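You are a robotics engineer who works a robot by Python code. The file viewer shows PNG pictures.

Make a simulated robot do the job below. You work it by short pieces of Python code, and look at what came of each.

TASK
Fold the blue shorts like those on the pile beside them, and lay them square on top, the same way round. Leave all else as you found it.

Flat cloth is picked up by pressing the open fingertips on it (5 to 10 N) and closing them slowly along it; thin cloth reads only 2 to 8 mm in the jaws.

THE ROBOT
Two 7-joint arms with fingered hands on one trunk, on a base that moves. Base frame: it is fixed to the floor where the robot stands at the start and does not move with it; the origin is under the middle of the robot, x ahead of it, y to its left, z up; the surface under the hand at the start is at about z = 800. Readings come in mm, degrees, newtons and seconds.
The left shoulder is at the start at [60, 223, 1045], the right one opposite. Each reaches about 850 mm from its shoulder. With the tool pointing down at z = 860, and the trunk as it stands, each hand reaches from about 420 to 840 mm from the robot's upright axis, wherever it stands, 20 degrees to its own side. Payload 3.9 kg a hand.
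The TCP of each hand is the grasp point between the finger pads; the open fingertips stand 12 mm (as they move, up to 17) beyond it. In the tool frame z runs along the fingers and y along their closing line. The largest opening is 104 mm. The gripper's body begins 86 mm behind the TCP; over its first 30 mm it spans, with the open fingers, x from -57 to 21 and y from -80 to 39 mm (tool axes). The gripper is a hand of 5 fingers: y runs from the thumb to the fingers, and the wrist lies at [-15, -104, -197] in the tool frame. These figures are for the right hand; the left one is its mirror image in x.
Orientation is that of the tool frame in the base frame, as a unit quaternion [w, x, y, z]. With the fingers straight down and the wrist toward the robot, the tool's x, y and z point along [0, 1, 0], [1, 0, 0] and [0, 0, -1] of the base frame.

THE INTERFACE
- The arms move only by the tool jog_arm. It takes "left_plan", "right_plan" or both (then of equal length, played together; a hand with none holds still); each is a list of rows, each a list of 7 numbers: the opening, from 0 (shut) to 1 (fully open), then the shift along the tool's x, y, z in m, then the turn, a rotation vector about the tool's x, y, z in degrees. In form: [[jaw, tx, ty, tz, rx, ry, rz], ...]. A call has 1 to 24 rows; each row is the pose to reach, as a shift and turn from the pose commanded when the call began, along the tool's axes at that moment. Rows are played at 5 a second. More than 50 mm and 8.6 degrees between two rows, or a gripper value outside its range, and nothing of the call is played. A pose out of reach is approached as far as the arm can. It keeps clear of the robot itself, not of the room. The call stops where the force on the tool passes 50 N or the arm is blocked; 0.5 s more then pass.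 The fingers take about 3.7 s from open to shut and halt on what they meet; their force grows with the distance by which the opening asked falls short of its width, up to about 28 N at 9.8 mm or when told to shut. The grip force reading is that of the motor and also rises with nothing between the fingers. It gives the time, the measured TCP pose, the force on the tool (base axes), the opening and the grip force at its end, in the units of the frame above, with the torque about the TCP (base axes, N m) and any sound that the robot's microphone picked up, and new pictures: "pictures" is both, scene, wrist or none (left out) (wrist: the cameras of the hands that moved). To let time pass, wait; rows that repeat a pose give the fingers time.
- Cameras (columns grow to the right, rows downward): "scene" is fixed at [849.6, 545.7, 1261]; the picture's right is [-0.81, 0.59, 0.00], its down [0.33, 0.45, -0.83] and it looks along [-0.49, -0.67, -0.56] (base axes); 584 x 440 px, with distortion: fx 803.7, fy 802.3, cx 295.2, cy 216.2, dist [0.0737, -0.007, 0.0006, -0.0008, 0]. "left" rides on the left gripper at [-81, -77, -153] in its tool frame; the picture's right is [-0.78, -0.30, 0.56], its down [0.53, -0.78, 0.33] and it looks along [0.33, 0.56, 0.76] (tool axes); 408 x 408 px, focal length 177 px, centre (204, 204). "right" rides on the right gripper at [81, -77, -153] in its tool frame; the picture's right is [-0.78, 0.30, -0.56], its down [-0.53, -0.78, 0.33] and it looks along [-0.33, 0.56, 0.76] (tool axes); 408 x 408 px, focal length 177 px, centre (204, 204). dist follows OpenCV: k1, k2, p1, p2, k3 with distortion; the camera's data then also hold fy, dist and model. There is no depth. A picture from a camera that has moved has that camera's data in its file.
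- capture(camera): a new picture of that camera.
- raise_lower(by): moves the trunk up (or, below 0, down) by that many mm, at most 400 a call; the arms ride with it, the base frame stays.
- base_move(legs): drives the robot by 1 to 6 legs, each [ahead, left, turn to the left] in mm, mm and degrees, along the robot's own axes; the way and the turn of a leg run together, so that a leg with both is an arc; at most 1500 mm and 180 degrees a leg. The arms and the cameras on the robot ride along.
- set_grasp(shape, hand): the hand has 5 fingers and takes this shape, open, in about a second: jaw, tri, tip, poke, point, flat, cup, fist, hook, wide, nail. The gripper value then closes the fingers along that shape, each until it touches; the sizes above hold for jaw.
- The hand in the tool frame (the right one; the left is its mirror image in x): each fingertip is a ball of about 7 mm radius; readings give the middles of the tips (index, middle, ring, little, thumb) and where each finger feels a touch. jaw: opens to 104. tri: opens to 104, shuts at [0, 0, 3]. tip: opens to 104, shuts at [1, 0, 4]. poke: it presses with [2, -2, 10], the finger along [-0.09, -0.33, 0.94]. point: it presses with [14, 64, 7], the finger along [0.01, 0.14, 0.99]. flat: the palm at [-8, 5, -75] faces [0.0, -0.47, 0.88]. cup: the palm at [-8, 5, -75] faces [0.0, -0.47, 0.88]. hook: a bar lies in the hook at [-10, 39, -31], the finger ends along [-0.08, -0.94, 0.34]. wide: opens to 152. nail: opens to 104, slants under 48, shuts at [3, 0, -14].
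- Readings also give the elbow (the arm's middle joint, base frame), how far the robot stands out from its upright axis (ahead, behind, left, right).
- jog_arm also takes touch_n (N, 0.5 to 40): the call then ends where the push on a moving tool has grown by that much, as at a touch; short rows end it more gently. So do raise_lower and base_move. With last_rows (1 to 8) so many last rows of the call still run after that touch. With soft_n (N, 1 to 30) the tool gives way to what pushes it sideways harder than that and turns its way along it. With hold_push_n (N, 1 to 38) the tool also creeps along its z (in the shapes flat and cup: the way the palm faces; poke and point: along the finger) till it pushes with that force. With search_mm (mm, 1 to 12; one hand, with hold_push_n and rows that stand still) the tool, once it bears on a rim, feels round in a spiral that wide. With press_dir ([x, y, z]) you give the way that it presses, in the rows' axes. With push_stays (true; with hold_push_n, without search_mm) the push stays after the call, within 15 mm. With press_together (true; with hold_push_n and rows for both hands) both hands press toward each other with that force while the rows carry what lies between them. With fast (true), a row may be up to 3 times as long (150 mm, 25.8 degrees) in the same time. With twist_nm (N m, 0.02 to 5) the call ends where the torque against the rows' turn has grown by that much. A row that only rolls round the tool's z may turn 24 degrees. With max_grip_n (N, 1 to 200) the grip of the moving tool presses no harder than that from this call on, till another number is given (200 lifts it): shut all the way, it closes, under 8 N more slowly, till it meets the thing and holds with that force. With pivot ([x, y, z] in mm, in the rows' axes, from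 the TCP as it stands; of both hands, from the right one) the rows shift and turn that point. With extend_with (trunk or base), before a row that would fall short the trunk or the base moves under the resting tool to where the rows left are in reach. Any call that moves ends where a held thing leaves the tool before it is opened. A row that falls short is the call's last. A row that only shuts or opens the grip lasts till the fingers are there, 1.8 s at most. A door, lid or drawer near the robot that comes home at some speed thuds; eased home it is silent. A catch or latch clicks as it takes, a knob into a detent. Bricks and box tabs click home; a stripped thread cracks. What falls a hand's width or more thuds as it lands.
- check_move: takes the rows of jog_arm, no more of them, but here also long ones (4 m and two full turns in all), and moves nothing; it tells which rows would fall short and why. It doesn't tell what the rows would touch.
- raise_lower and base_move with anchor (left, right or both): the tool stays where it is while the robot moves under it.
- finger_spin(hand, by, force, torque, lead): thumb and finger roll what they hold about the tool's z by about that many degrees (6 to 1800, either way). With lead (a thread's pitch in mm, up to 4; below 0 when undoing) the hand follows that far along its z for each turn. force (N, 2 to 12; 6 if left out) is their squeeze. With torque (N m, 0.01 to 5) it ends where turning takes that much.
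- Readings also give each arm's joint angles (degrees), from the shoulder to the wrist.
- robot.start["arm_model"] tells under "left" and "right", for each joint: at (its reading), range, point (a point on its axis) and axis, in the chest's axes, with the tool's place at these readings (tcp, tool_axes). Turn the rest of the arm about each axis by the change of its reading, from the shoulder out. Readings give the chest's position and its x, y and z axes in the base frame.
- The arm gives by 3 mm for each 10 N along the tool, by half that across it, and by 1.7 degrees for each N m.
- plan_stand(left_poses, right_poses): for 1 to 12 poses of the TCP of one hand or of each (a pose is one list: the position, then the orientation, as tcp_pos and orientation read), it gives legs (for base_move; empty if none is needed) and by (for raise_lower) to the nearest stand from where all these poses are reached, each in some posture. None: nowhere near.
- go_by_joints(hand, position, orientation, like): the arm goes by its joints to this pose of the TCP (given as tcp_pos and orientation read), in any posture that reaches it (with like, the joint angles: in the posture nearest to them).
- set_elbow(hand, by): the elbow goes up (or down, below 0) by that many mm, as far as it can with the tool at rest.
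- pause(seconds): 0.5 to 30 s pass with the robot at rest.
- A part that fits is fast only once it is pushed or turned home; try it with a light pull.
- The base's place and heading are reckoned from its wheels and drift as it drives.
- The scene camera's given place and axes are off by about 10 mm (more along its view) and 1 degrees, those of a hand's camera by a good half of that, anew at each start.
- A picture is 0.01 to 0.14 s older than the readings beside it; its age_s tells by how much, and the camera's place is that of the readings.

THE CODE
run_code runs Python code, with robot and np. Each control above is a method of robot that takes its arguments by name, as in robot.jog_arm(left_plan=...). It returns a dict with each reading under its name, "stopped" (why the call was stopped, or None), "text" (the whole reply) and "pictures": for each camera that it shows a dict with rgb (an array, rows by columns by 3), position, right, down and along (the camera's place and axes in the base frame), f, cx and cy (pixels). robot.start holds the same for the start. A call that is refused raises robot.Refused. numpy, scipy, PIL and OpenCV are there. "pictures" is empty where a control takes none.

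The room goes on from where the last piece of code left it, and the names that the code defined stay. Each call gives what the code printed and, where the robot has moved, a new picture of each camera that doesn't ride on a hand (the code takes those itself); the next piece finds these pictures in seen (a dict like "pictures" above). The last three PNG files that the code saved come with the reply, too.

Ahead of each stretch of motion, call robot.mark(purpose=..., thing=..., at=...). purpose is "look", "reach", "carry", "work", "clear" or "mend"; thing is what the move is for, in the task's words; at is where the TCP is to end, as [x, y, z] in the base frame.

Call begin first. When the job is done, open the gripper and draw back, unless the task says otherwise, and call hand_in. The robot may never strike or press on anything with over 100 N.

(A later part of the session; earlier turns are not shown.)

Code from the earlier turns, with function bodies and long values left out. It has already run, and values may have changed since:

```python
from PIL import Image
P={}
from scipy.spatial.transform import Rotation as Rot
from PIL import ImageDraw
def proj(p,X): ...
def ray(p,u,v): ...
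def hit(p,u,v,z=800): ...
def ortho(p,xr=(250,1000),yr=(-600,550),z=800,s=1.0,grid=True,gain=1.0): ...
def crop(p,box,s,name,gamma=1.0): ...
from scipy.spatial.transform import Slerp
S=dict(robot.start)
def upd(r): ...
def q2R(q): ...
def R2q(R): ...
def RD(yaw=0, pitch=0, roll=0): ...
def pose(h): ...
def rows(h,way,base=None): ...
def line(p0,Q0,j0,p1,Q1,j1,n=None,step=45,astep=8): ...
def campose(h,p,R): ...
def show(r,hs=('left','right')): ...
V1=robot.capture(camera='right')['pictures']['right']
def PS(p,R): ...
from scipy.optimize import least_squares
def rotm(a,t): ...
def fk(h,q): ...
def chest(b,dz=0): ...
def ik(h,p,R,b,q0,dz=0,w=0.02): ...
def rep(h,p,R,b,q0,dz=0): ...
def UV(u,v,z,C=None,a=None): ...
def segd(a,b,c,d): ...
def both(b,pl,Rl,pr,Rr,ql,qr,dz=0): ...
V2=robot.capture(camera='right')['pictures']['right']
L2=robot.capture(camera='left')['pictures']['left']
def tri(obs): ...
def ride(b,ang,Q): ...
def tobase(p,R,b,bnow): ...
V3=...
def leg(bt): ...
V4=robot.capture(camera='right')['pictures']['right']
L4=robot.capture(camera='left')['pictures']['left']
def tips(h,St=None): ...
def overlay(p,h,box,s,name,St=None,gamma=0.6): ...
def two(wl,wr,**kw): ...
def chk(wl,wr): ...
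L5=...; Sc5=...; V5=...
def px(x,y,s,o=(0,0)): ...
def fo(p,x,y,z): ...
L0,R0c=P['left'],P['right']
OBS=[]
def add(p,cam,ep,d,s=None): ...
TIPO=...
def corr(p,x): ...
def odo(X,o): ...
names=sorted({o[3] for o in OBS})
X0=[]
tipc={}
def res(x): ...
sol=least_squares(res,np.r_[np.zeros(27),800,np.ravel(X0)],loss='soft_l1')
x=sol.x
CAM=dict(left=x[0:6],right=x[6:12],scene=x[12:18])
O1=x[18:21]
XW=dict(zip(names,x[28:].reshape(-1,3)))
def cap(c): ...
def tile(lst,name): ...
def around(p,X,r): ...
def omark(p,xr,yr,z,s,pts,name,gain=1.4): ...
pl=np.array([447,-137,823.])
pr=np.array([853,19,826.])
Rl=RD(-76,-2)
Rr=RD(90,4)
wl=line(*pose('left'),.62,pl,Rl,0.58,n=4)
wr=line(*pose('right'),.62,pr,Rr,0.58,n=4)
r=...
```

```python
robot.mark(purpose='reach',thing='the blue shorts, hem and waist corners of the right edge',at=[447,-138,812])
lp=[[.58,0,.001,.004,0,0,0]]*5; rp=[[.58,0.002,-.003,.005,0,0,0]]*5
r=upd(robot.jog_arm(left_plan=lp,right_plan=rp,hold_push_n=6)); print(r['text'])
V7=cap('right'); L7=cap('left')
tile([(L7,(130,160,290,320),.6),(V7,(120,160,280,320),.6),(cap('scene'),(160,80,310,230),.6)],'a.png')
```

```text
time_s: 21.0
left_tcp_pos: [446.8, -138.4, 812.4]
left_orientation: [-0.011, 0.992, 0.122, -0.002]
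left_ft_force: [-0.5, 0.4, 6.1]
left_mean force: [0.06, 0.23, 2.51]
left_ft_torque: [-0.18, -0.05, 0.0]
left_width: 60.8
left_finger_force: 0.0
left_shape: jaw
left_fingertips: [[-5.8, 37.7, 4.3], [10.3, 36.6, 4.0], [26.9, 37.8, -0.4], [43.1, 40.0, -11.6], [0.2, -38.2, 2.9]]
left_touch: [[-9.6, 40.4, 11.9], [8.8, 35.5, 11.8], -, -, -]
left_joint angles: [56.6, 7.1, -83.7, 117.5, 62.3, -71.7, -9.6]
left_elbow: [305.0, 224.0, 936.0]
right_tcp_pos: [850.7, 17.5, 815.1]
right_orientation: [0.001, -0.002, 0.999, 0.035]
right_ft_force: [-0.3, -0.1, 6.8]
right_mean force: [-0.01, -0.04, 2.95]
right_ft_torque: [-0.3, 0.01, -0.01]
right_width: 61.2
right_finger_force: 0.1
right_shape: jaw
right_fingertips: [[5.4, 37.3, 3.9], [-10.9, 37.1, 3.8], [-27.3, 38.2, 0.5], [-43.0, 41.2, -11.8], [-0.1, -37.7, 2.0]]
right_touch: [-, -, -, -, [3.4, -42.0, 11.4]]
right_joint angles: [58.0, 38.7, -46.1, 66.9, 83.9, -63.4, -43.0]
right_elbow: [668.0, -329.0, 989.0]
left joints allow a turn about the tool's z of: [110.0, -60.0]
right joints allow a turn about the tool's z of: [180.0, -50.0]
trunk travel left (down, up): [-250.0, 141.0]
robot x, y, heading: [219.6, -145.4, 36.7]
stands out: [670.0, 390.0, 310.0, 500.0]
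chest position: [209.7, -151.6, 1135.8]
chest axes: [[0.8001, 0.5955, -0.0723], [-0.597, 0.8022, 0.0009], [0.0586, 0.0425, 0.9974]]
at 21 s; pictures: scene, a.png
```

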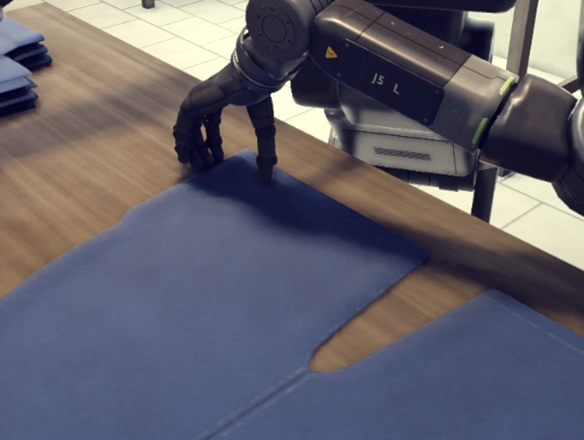

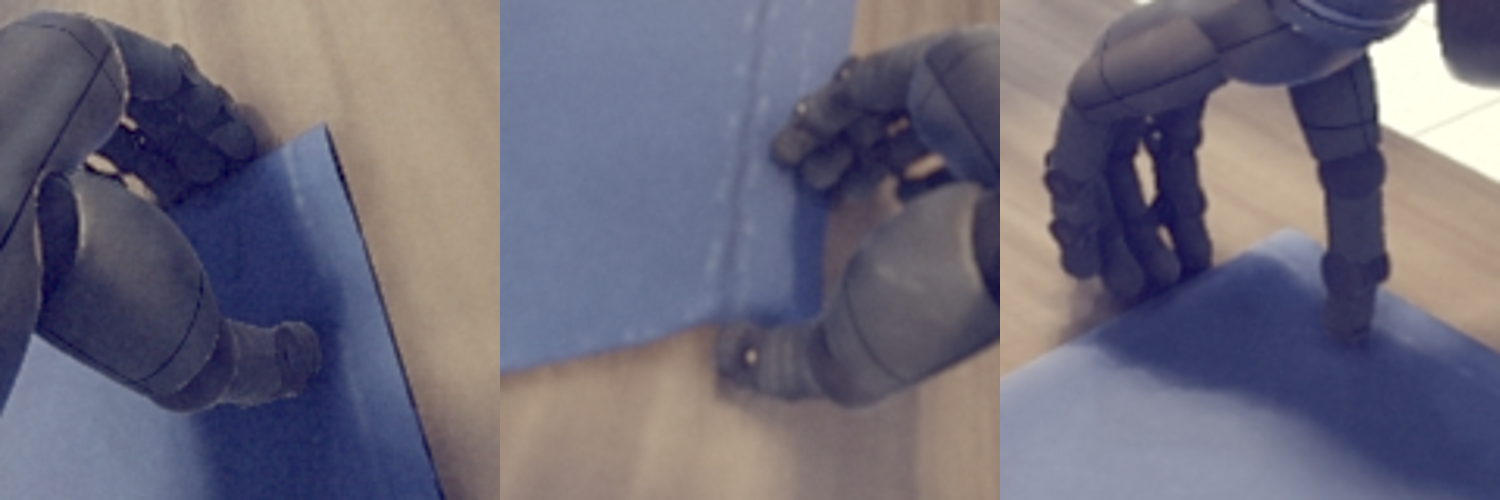

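```python
robot.mark(purpose='work',thing='pinch the right edge of the blue shorts',at=[440,-110,812])
lp=[[.58,0,0,0,-1.5,0,0],[.58,0,0,0,-2.5,0,0]]; rp=[[.58,0,0,0.001,2.5,0,0],[.58,0,0,0.002,4.5,0,0]]
n=14
for i in range(1,n+1):
    t=i/n; lp.append([.58*(1-t),0,-.026*t,0,-2.5,0,0]); rp.append([.58*(1-t),0,.026*t,0.002+.0018*t,4.5,0,0])
lp+=[lp[-1]]*3; rp+=[rp[-1]]*3
r=upd(robot.jog_arm(left_plan=lp,right_plan=rp,hold_push_n=6)); print(r['text'])
V8=cap('right'); L8=cap('left')
tile([(L8,(130,160,290,320),.6),(V8,(120,160,280,320),.6),(cap('scene'),(160,80,310,230),.6)],'a.png')
```

```text
time_s: 25.4
left_tcp_pos: [439.7, -113.9, 812.9]
left_orientation: [0.009, 0.993, 0.121, -0.002]
left_ft_force: [-0.7, -0.3, 9.8]
left_mean force: [0.88, -1.31, 7.87]
left_ft_torque: [-0.14, 0.02, -0.02]
left_width: 4.2
left_finger_force: 27.6
left_shape: jaw
left_fingertips: [[-3.0, 12.1, 3.6], [11.8, 7.1, 1.7], [27.9, 5.4, 0.5], [42.7, 7.3, -12.7], [0.1, -0.5, -0.8]]
left_joint angles: [55.9, 13.1, -82.0, 120.3, 65.0, -69.2, -13.5]
left_elbow: [280.0, 249.0, 935.0]
right_tcp_pos: [850.9, 43.7, 814.7]
right_orientation: [-0.002, -0.001, 1.0, 0.0]
right_ft_force: [0.4, -1.0, 5.8]
right_mean force: [-0.81, -1.61, 6.45]
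right_ft_torque: [0.07, -0.02, -0.05]
right_width: 9.8
right_finger_force: 28.3
right_shape: jaw
right_fingertips: [[8.1, 13.0, 3.3], [-11.3, 12.0, 3.1], [-28.1, 8.0, 0.0], [-41.6, 9.7, -12.2], [2.9, -4.0, 0.2]]
right_joint angles: [62.6, 33.3, -48.9, 61.1, 79.9, -65.9, -40.7]
right_elbow: [672.0, -293.0, 997.0]
left joints allow a turn about the tool's z of: [140.0, -70.0]
right joints allow a turn about the tool's z of: [160.0, -30.0]
trunk travel left (down, up): [-250.0, 141.0]
robot x, y, heading: [219.6, -145.4, 36.7]
stands out: [690.0, 390.0, 340.0, 470.0]
chest position: [209.7, -151.5, 1135.7]
chest axes: [[0.8, 0.5956, -0.0725], [-0.5971, 0.8022, 0.0008], [0.0587, 0.0426, 0.9974]]
at 26 s; pictures: scene, a.png
```

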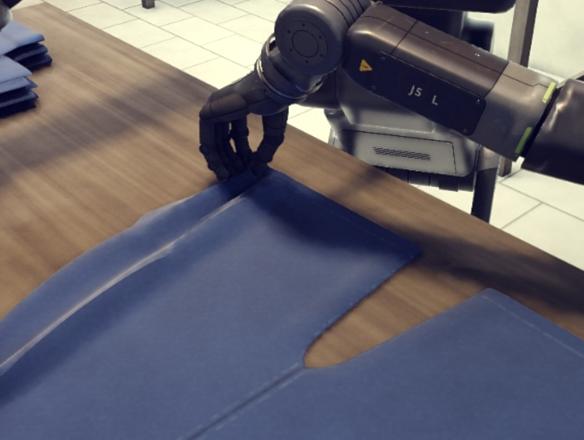

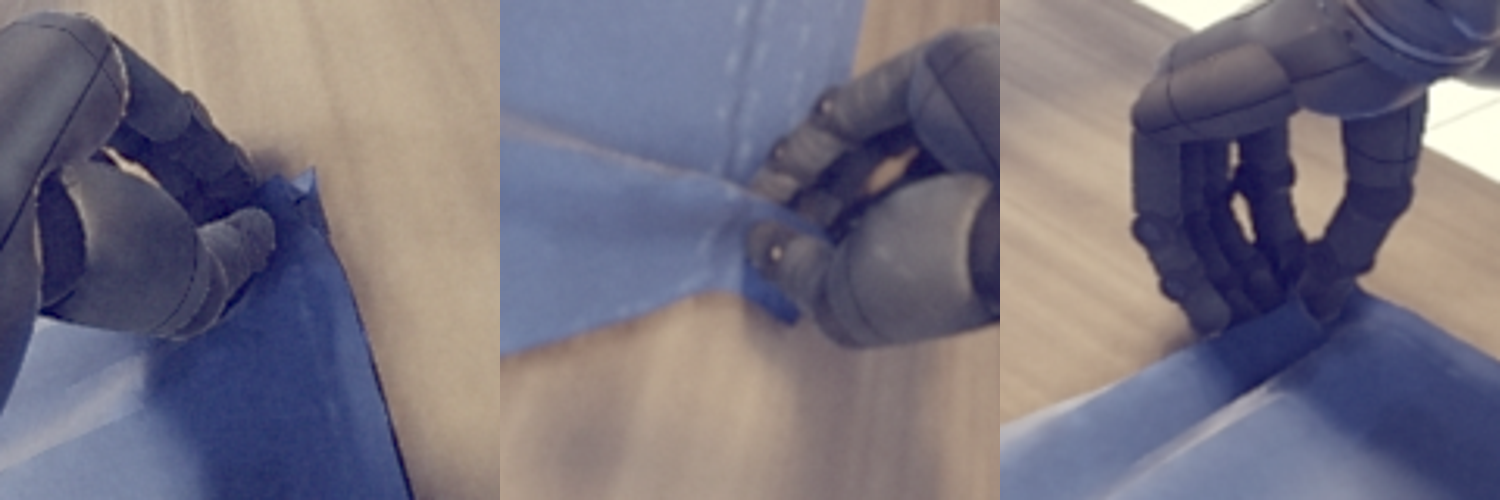

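```python
Sc8=cap('scene')
crop(Sc8,(0,100,340,400),4,'a.png',0.6); crop(V8,(0,0,408,408),3,'b.png',0.7); crop(L8,(150,170,270,290),8,'c.png',0.45)
```

```text
at 26 s; pictures: a.png, b.png, c.png
```

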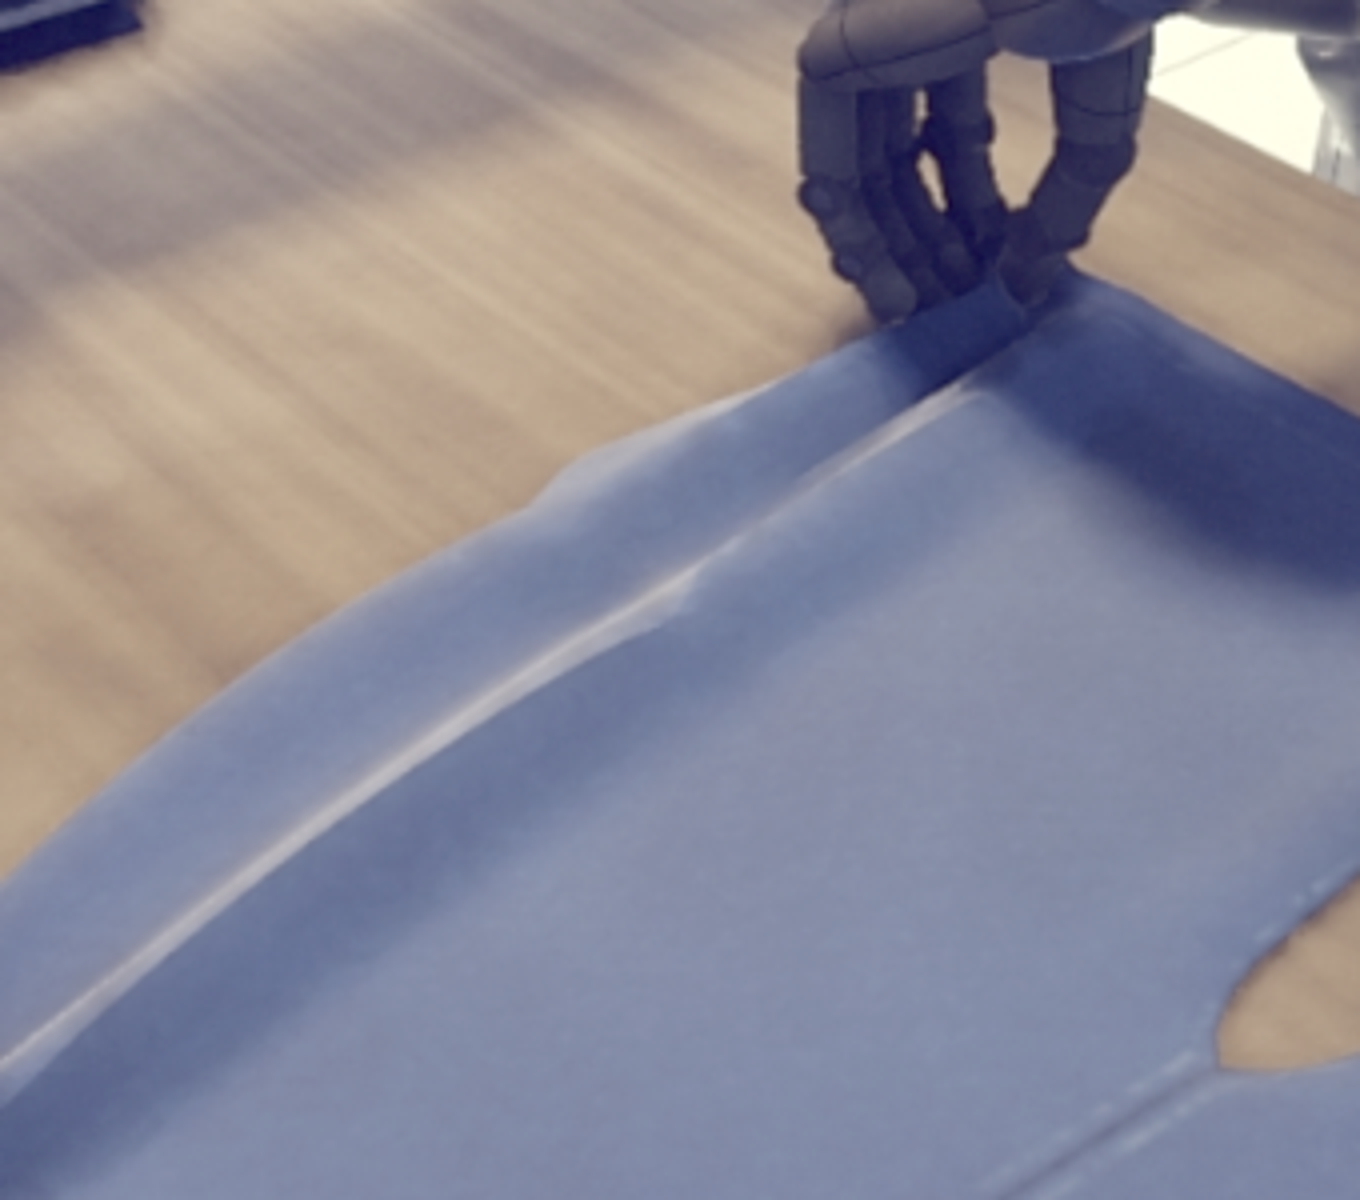

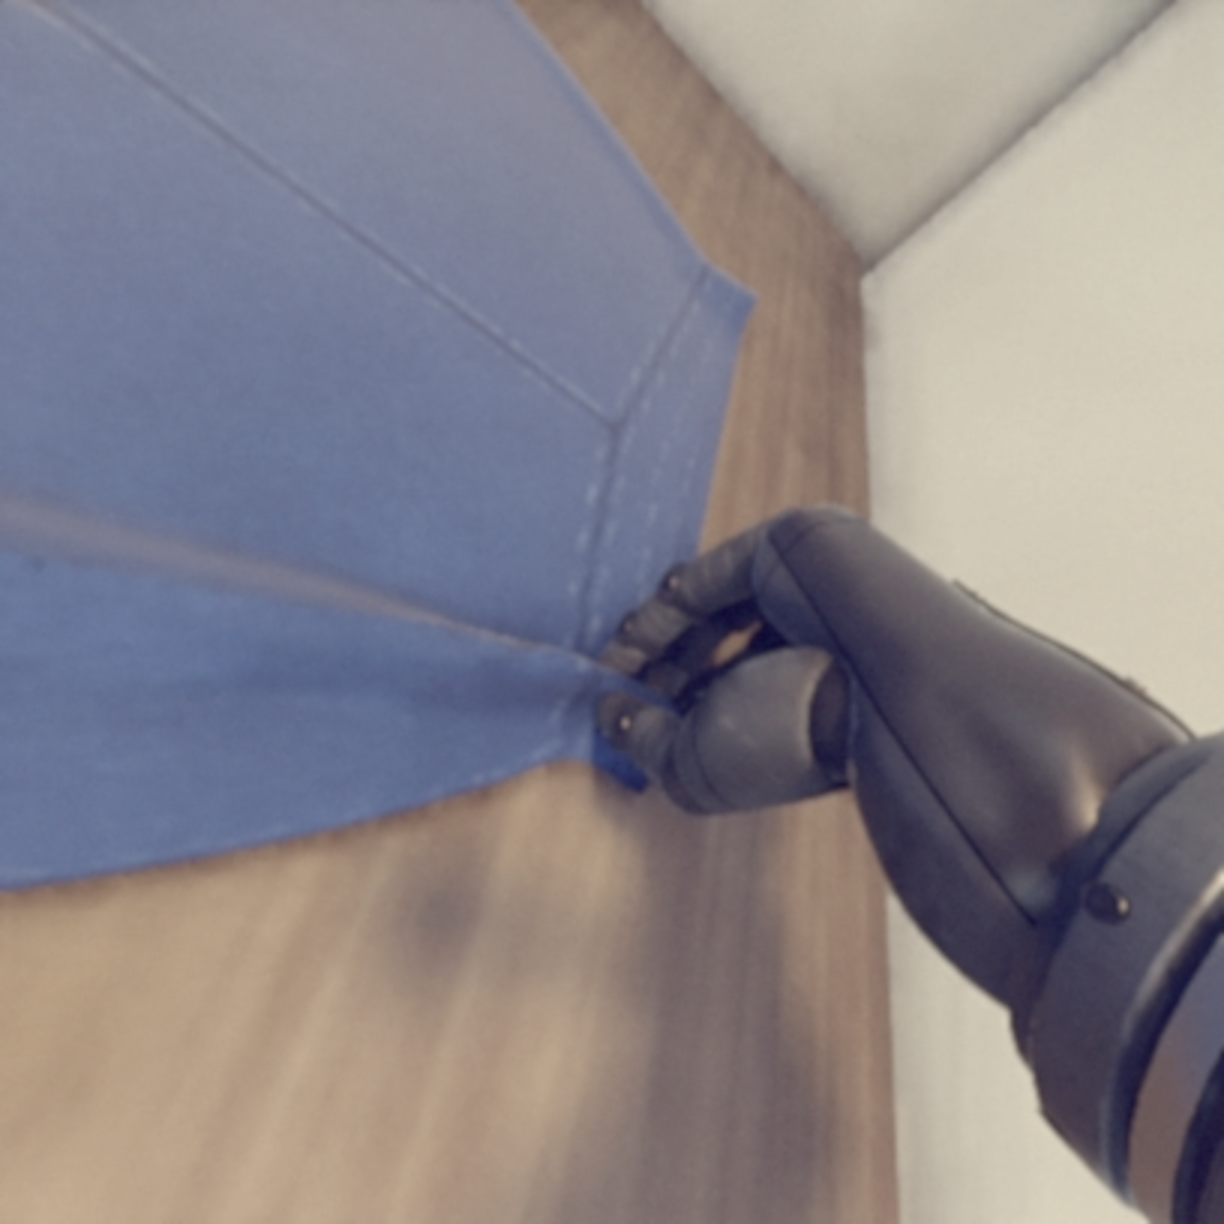

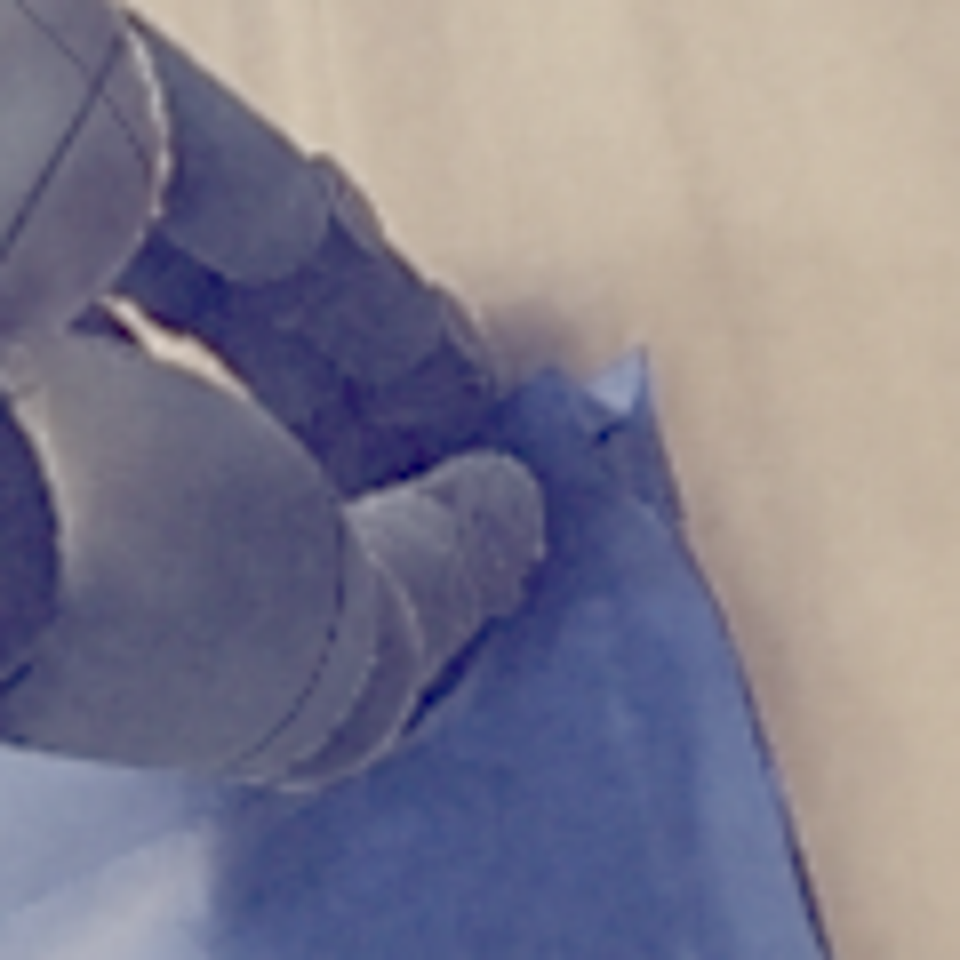

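```python
C0=np.array([575.6,161.6]); A0=5.0
def toUV(p,C=None,a=None):
    C=C0 if C is None else C; a=np.radians(A0 if a is None else a); d=np.array(p[:2])-C
    return np.array([d[0]*np.cos(a)+d[1]*np.sin(a),-d[0]*np.sin(a)+d[1]*np.cos(a)])
def path(h,pts,n,j):
    # pts: list of (pos,R); smooth way from the present pose, n rows
    from scipy.interpolate import make_interp_spline
    p0,Q0=pose(h); ps=np.array([p0]+[np.array(p,float) for p,_ in pts]); Rs=Rot.concatenate([Q0]+[R for _,R in pts])
    k=np.linspace(0,1,len(ps)); sp=make_interp_spline(k,ps,k=min(2,len(ps)-1)); sl=Slerp(k,Rs)
    ts=np.arange(1,n+1)/n; ts=0.5*ts+0.5*(ts*ts*(3-2*ts))
    js=j if hasattr(j,'__len__') else [j]*n
    return [(sp(t),sl(min(t,1)),jj) for t,jj in zip(ts,js)]
wl=path('left',[(UV(-159,-200,905),RD(-77,6)),(UV(-158,-112,995),RD(-79,12))],12,0)
wr=path('right',[(UV(264,-108,865),RD(88,0)),(UV(263,-62,912),RD(86,-1))],12,0)
if chk(wl,wr):
    robot.mark(purpose='work',thing='fold the right half of the blue shorts over the left',at=list(map(float,wl[-1][0])))
    r=upd(robot.jog_arm(**two(wl,wr))); show(r)
    V9=cap('right'); L9=cap('left')
    crop(L9,(0,0,408,408),2,'a.png',0.6); crop(V9,(0,0,408,408),2,'b.png',0.7)
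```

```text
['every row is in reach']
stopped None t 29.6
left [427.9, 35.9, 992.5] [0.099, 0.991, 0.094, 0.009] F [1.2, -0.9, -0.8] w 1.5 g 27.8 J [67.6, 34.8, -52.3, 123.9, 109.1, -78.3, -31.4] elb [207.0, 343.0, 1020.0]
right [841.5, 123.3, 908.1] [0.0, 0.032, 0.999, -0.012] F [-1.0, -0.2, -0.7] w 1.0 g 28.1 J [75.5, 23.2, -50.9, 55.3, 73.6, -72.2, -28.3] elb [679.0, -222.0, 1047.0]
base [219.6, -145.4, 36.7] chest [210.8, -149.7, 1135.6] [-250.0, 141.0]
at 30 s; pictures: scene, a.png, b.png
```

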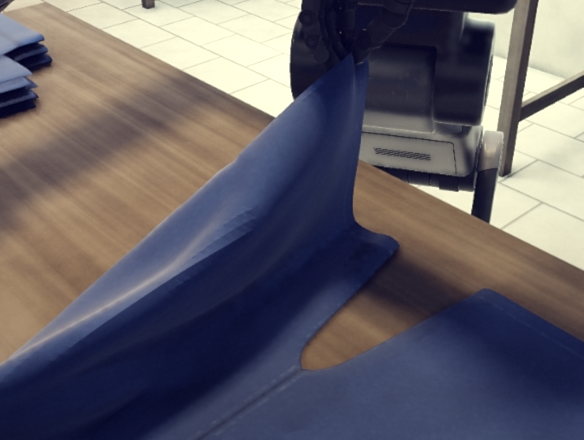

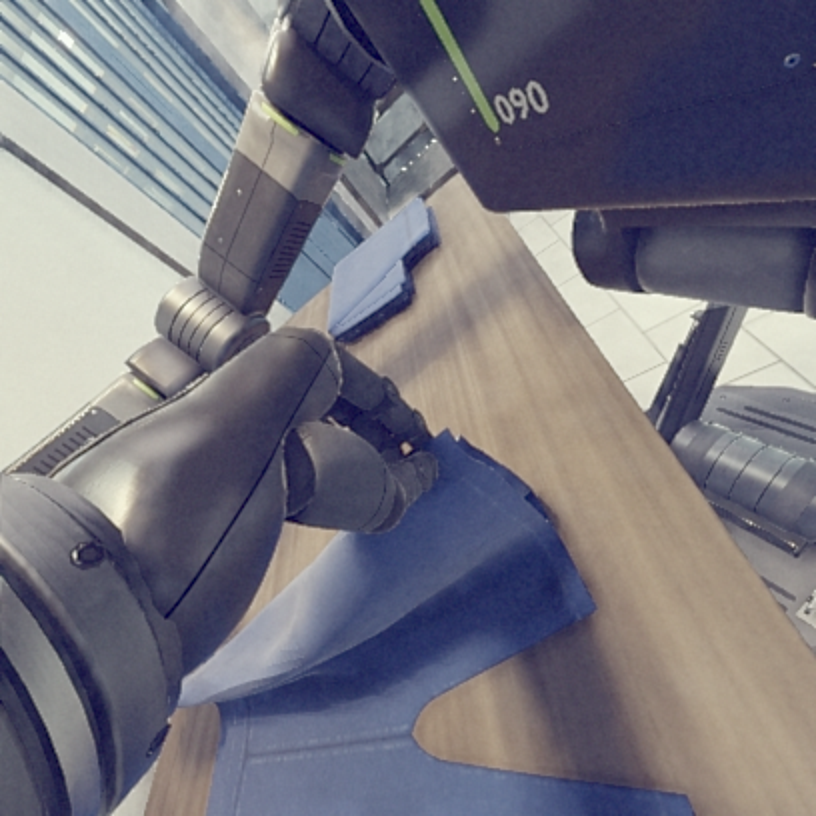

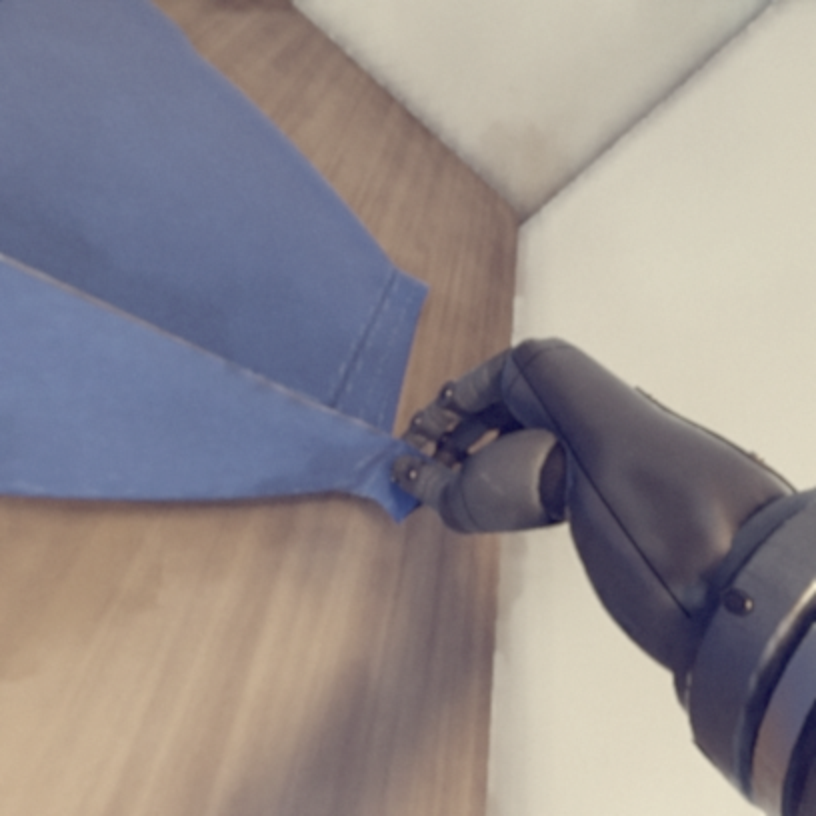

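```python
Sc9=cap('scene')
crop(Sc9,(100,30,420,330),4,'a.png',0.5); crop(L9,(80,190,320,408),5,'b.png',0.55)
for z in (850,880,900,920,940): print(z,toUV(odo(hit(Sc9,237,162,z),O1)),toUV(odo(hit(Sc9,240,225,z),O1)),toUV(hit(V9,5,248,z)),toUV(hit(V9,100,250,z)))
print(S['left_fingertips'],S['right_fingertips'])
```

```text
850 [-116.6 -235.4] [ -46.5 -143.6] [ 107.6 -115.4] [172.7 -97.2]
880 [ -84.9 -193.5] [ -20.  -108.3] [ 115.5 -116.7] [ 171.5 -101. ]
900 [ -63.9 -165.6] [ -2.3 -84.8] [ 120.9 -117.5] [ 170.7 -103.6]
920 [ -42.8 -137.6] [ 15.4 -61.3] [ 126.2 -118.4] [ 169.8 -106.1]
940 [ -21.7 -109.7] [ 33.1 -37.8] [ 131.5 -119.2] [ 169.  -108.7]
[[-5.6, 12.9, 5.4], [10.7, 6.4, 1.1], [27.8, 3.3, -0.2], [43.4, 5.2, -11.6], [-3.1, 0.5, 0.3]] [[8.3, 13.2, 5.9], [-13.0, 7.0, 2.4], [-28.1, 3.9, -0.6], [-41.8, 5.2, -12.0], [7.6, -2.3, 1.0]]
at 30 s; pictures: a.png, b.png
```

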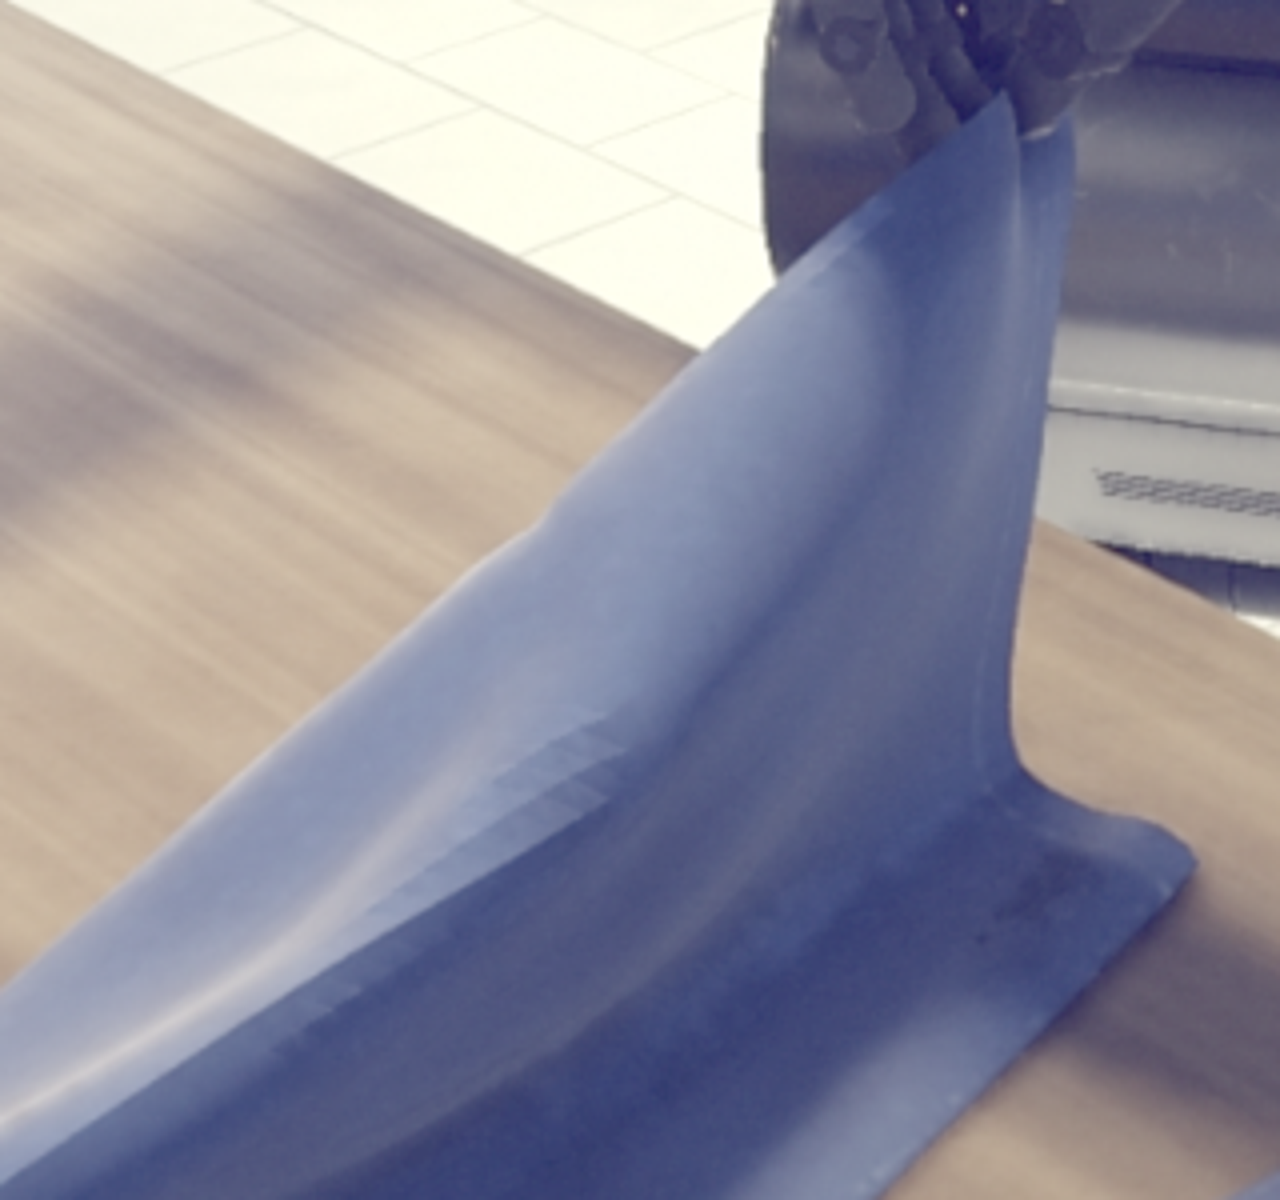

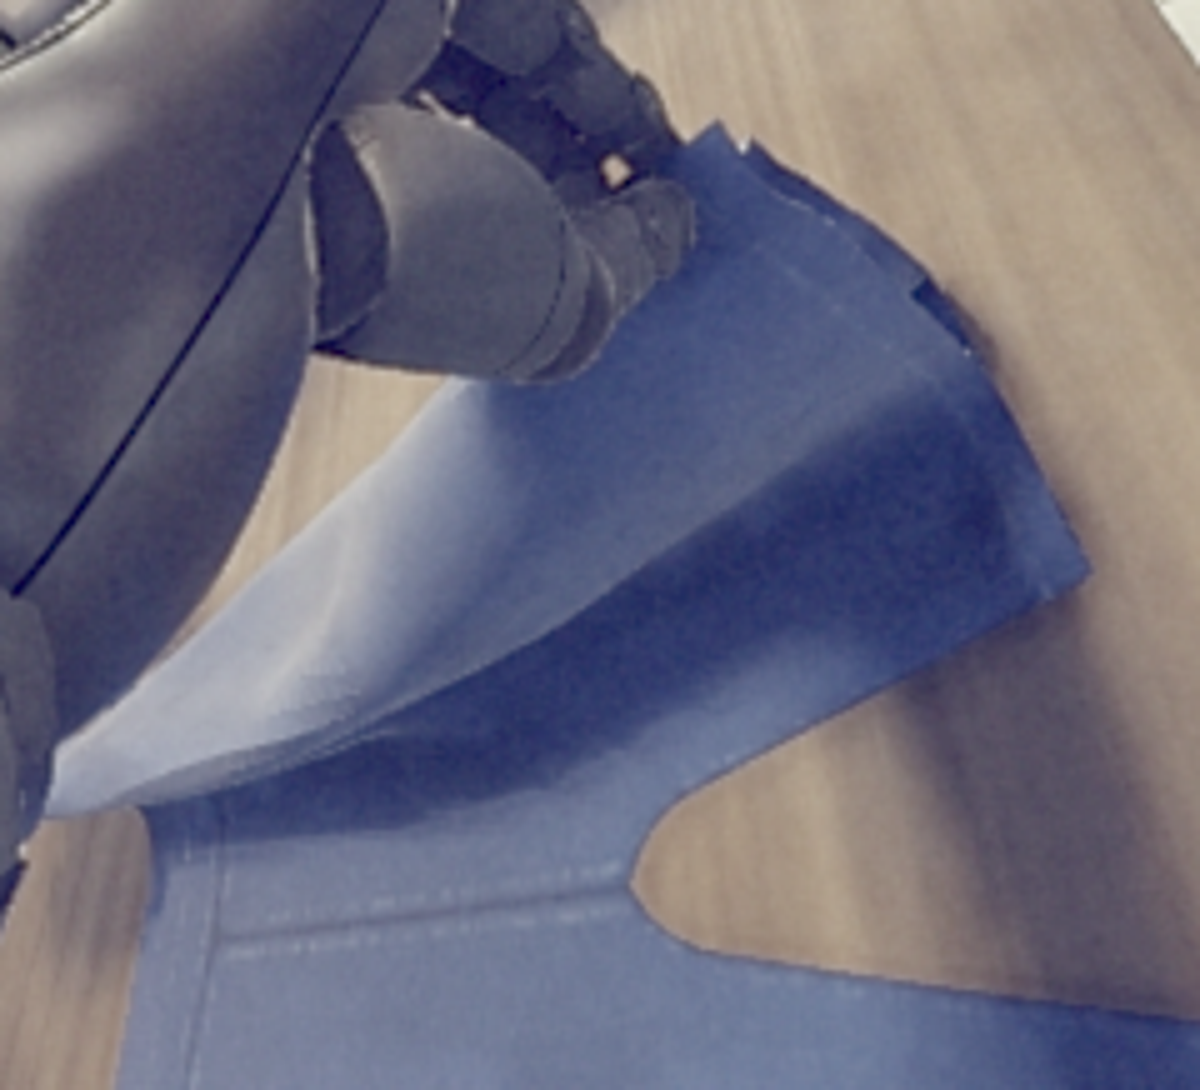

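```python
a=toUV(S['left_tcp_pos']); b=toUV(S['right_tcp_pos'])
Q=UV(b[0]+b[1]*(b[0]-a[0])/(a[1]-b[1]),0,0); phi=np.degrees(np.arctan2(b[1]-a[1],b[0]-a[0]))
b2=ride(S['robot x, y, heading'],-2*phi,Q); print(a,b,phi,b2,leg(b2))
ql=np.array(S['left_joint angles']); qr=np.array(S['right_joint angles'])
both(b2,UV(-159,255,818),RD(-88,25),UV(262,145,820),RD(72,-6),ql,qr)
robot.mark(purpose='work',thing='fold the right half of the blue shorts over the left',at=list(map(float,UV(a[0],-a[1],992))))
r=upd(robot.base_move(legs=[leg(b2)])); show(r)
V10=cap('right'); L10=cap('left')
crop(L10,(0,0,408,408),2,'a.png',0.6); crop(V10,(0,0,408,408),2,'b.png',0.7)
```

```text
[-158.1 -112.3] [261.6 -61.3] 6.931937007149813 (np.float64(162.64219512494515), np.float64(133.63617498464197), np.float64(22.836125985700377)) [89.31466623430383, 271.1552212604124, -13.863874014299626]
 L e0 [ 33  55 -43 105 120 -76 -83] ez963 | R e0 [ 78   4 -56  26  71 -62 -36] ez1047 gap 435 Lwrist(chest) [ 414  316 -150]
stopped stopped in leg 1: the robot was blocked (the scanner: something stands in an arm's way); the commanded pose is now the measured one t 36.4
left [405.8, 229.1, 992.4] [0.099, 0.995, 0.0, 0.0] F [1.3, -0.9, -1.0] w 1.5 g 28.4 J [67.6, 34.8, -52.3, 123.9, 109.1, -78.3, -31.4] elb [248.0, 573.0, 1020.0]
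right [828.6, 236.2, 907.4] [0.0, 0.128, 0.992, -0.011] F [-0.8, 0.1, -0.3] w 1.0 g 28.5 J [75.4, 23.3, -51.0, 55.4, 73.5, -72.0, -28.3] elb [602.9, -72.0, 1046.0]
base [164.3, 94.5, 25.6] chest [157.1, 88.2, 1135.6] [-251.0, 141.0]
at 36 s; pictures: scene, a.png, b.png
```

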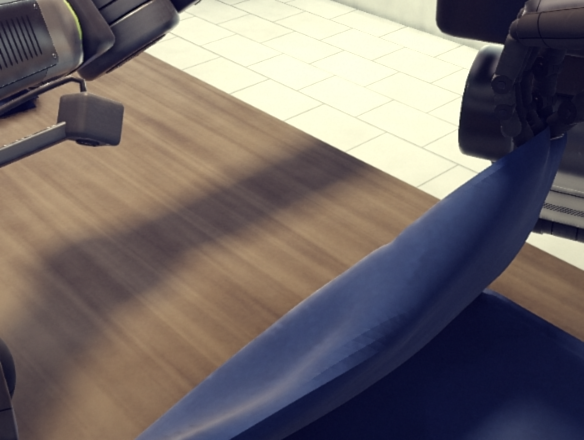

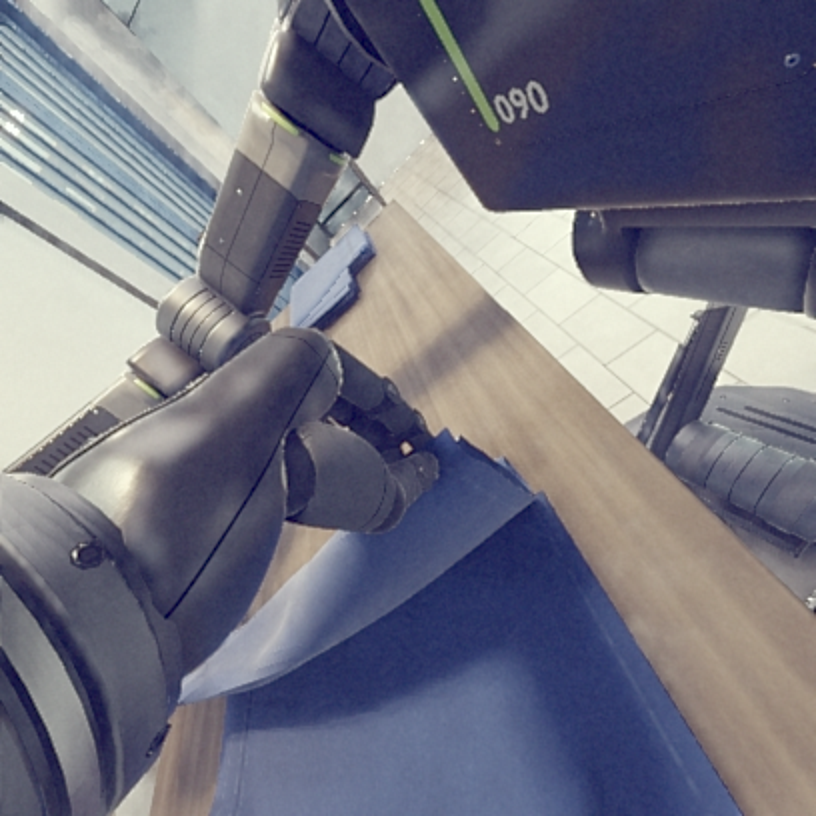

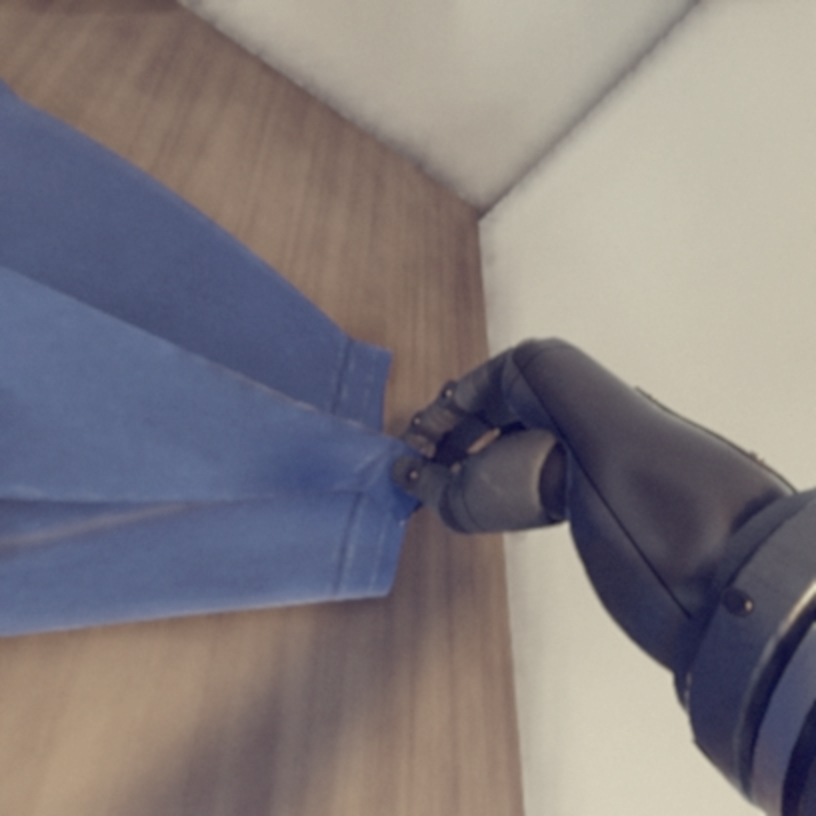

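```python
L4c=corr(L4,CAM['left']); L0c=corr(L0,CAM['left'])
crop(L4,(0,0,408,408),3,'a.png',0.9)
ortho(L4c,(-600,700),(0,1100),z=0,s=0.8).save('b.png')
print(S['stands out'],r['text'])
```

```text
[730.0, 390.0, 470.0, 420.0] time_s: 36.4
left_tcp_pos: [405.8, 229.1, 992.4]
left_orientation: [0.099, 0.995, 0.0, 0.0]
left_ft_force: [1.3, -0.9, -1.0]
left_ft_torque: [0.08, 0.13, -0.08]
left_width: 1.5
left_finger_force: 28.4
left_shape: jaw
left_fingertips: [[-5.6, 12.9, 5.4], [10.7, 6.4, 1.1], [27.8, 3.3, -0.2], [43.4, 5.2, -11.6], [-3.1, 0.5, 0.3]]
left_joint angles: [67.6, 34.8, -52.3, 123.9, 109.1, -78.3, -31.4]
left_elbow: [248.0, 573.0, 1020.0]
right_tcp_pos: [828.6, 236.2, 907.4]
right_orientation: [0.0, 0.128, 0.992, -0.011]
right_ft_force: [-0.8, 0.1, -0.3]
right_ft_torque: [-0.02, -0.03, 0.01]
right_width: 1.0
right_finger_force: 28.5
right_shape: jaw
right_fingertips: [[8.3, 13.2, 5.9], [-13.0, 7.0, 2.4], [-28.1, 3.9, -0.6], [-41.8, 5.2, -12.0], [5.6, -2.2, 0.7]]
right_joint angles: [75.4, 23.3, -51.0, 55.4, 73.5, -72.0, -28.3]
right_elbow: [602.9, -72.0, 1046.0]
trunk travel left (down, up): [-251.0, 141.0]
robot x, y, heading: [164.3, 94.5, 25.6]
stands out: [730.0, 390.0, 470.0, 420.0]
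chest position: [157.1, 88.2, 1135.6]
chest axes: [[0.8986, 0.4323, -0.0743], [-0.4335, 0.9011, 0.0001], [0.067, 0.0321, 0.9972]]
stops so far: 1
stopped in leg 1: the robot was blocked (the scanner: something stands in an arm's way); the commanded pose is now the measured one
at 36 s; pictures: a.png, b.png
```

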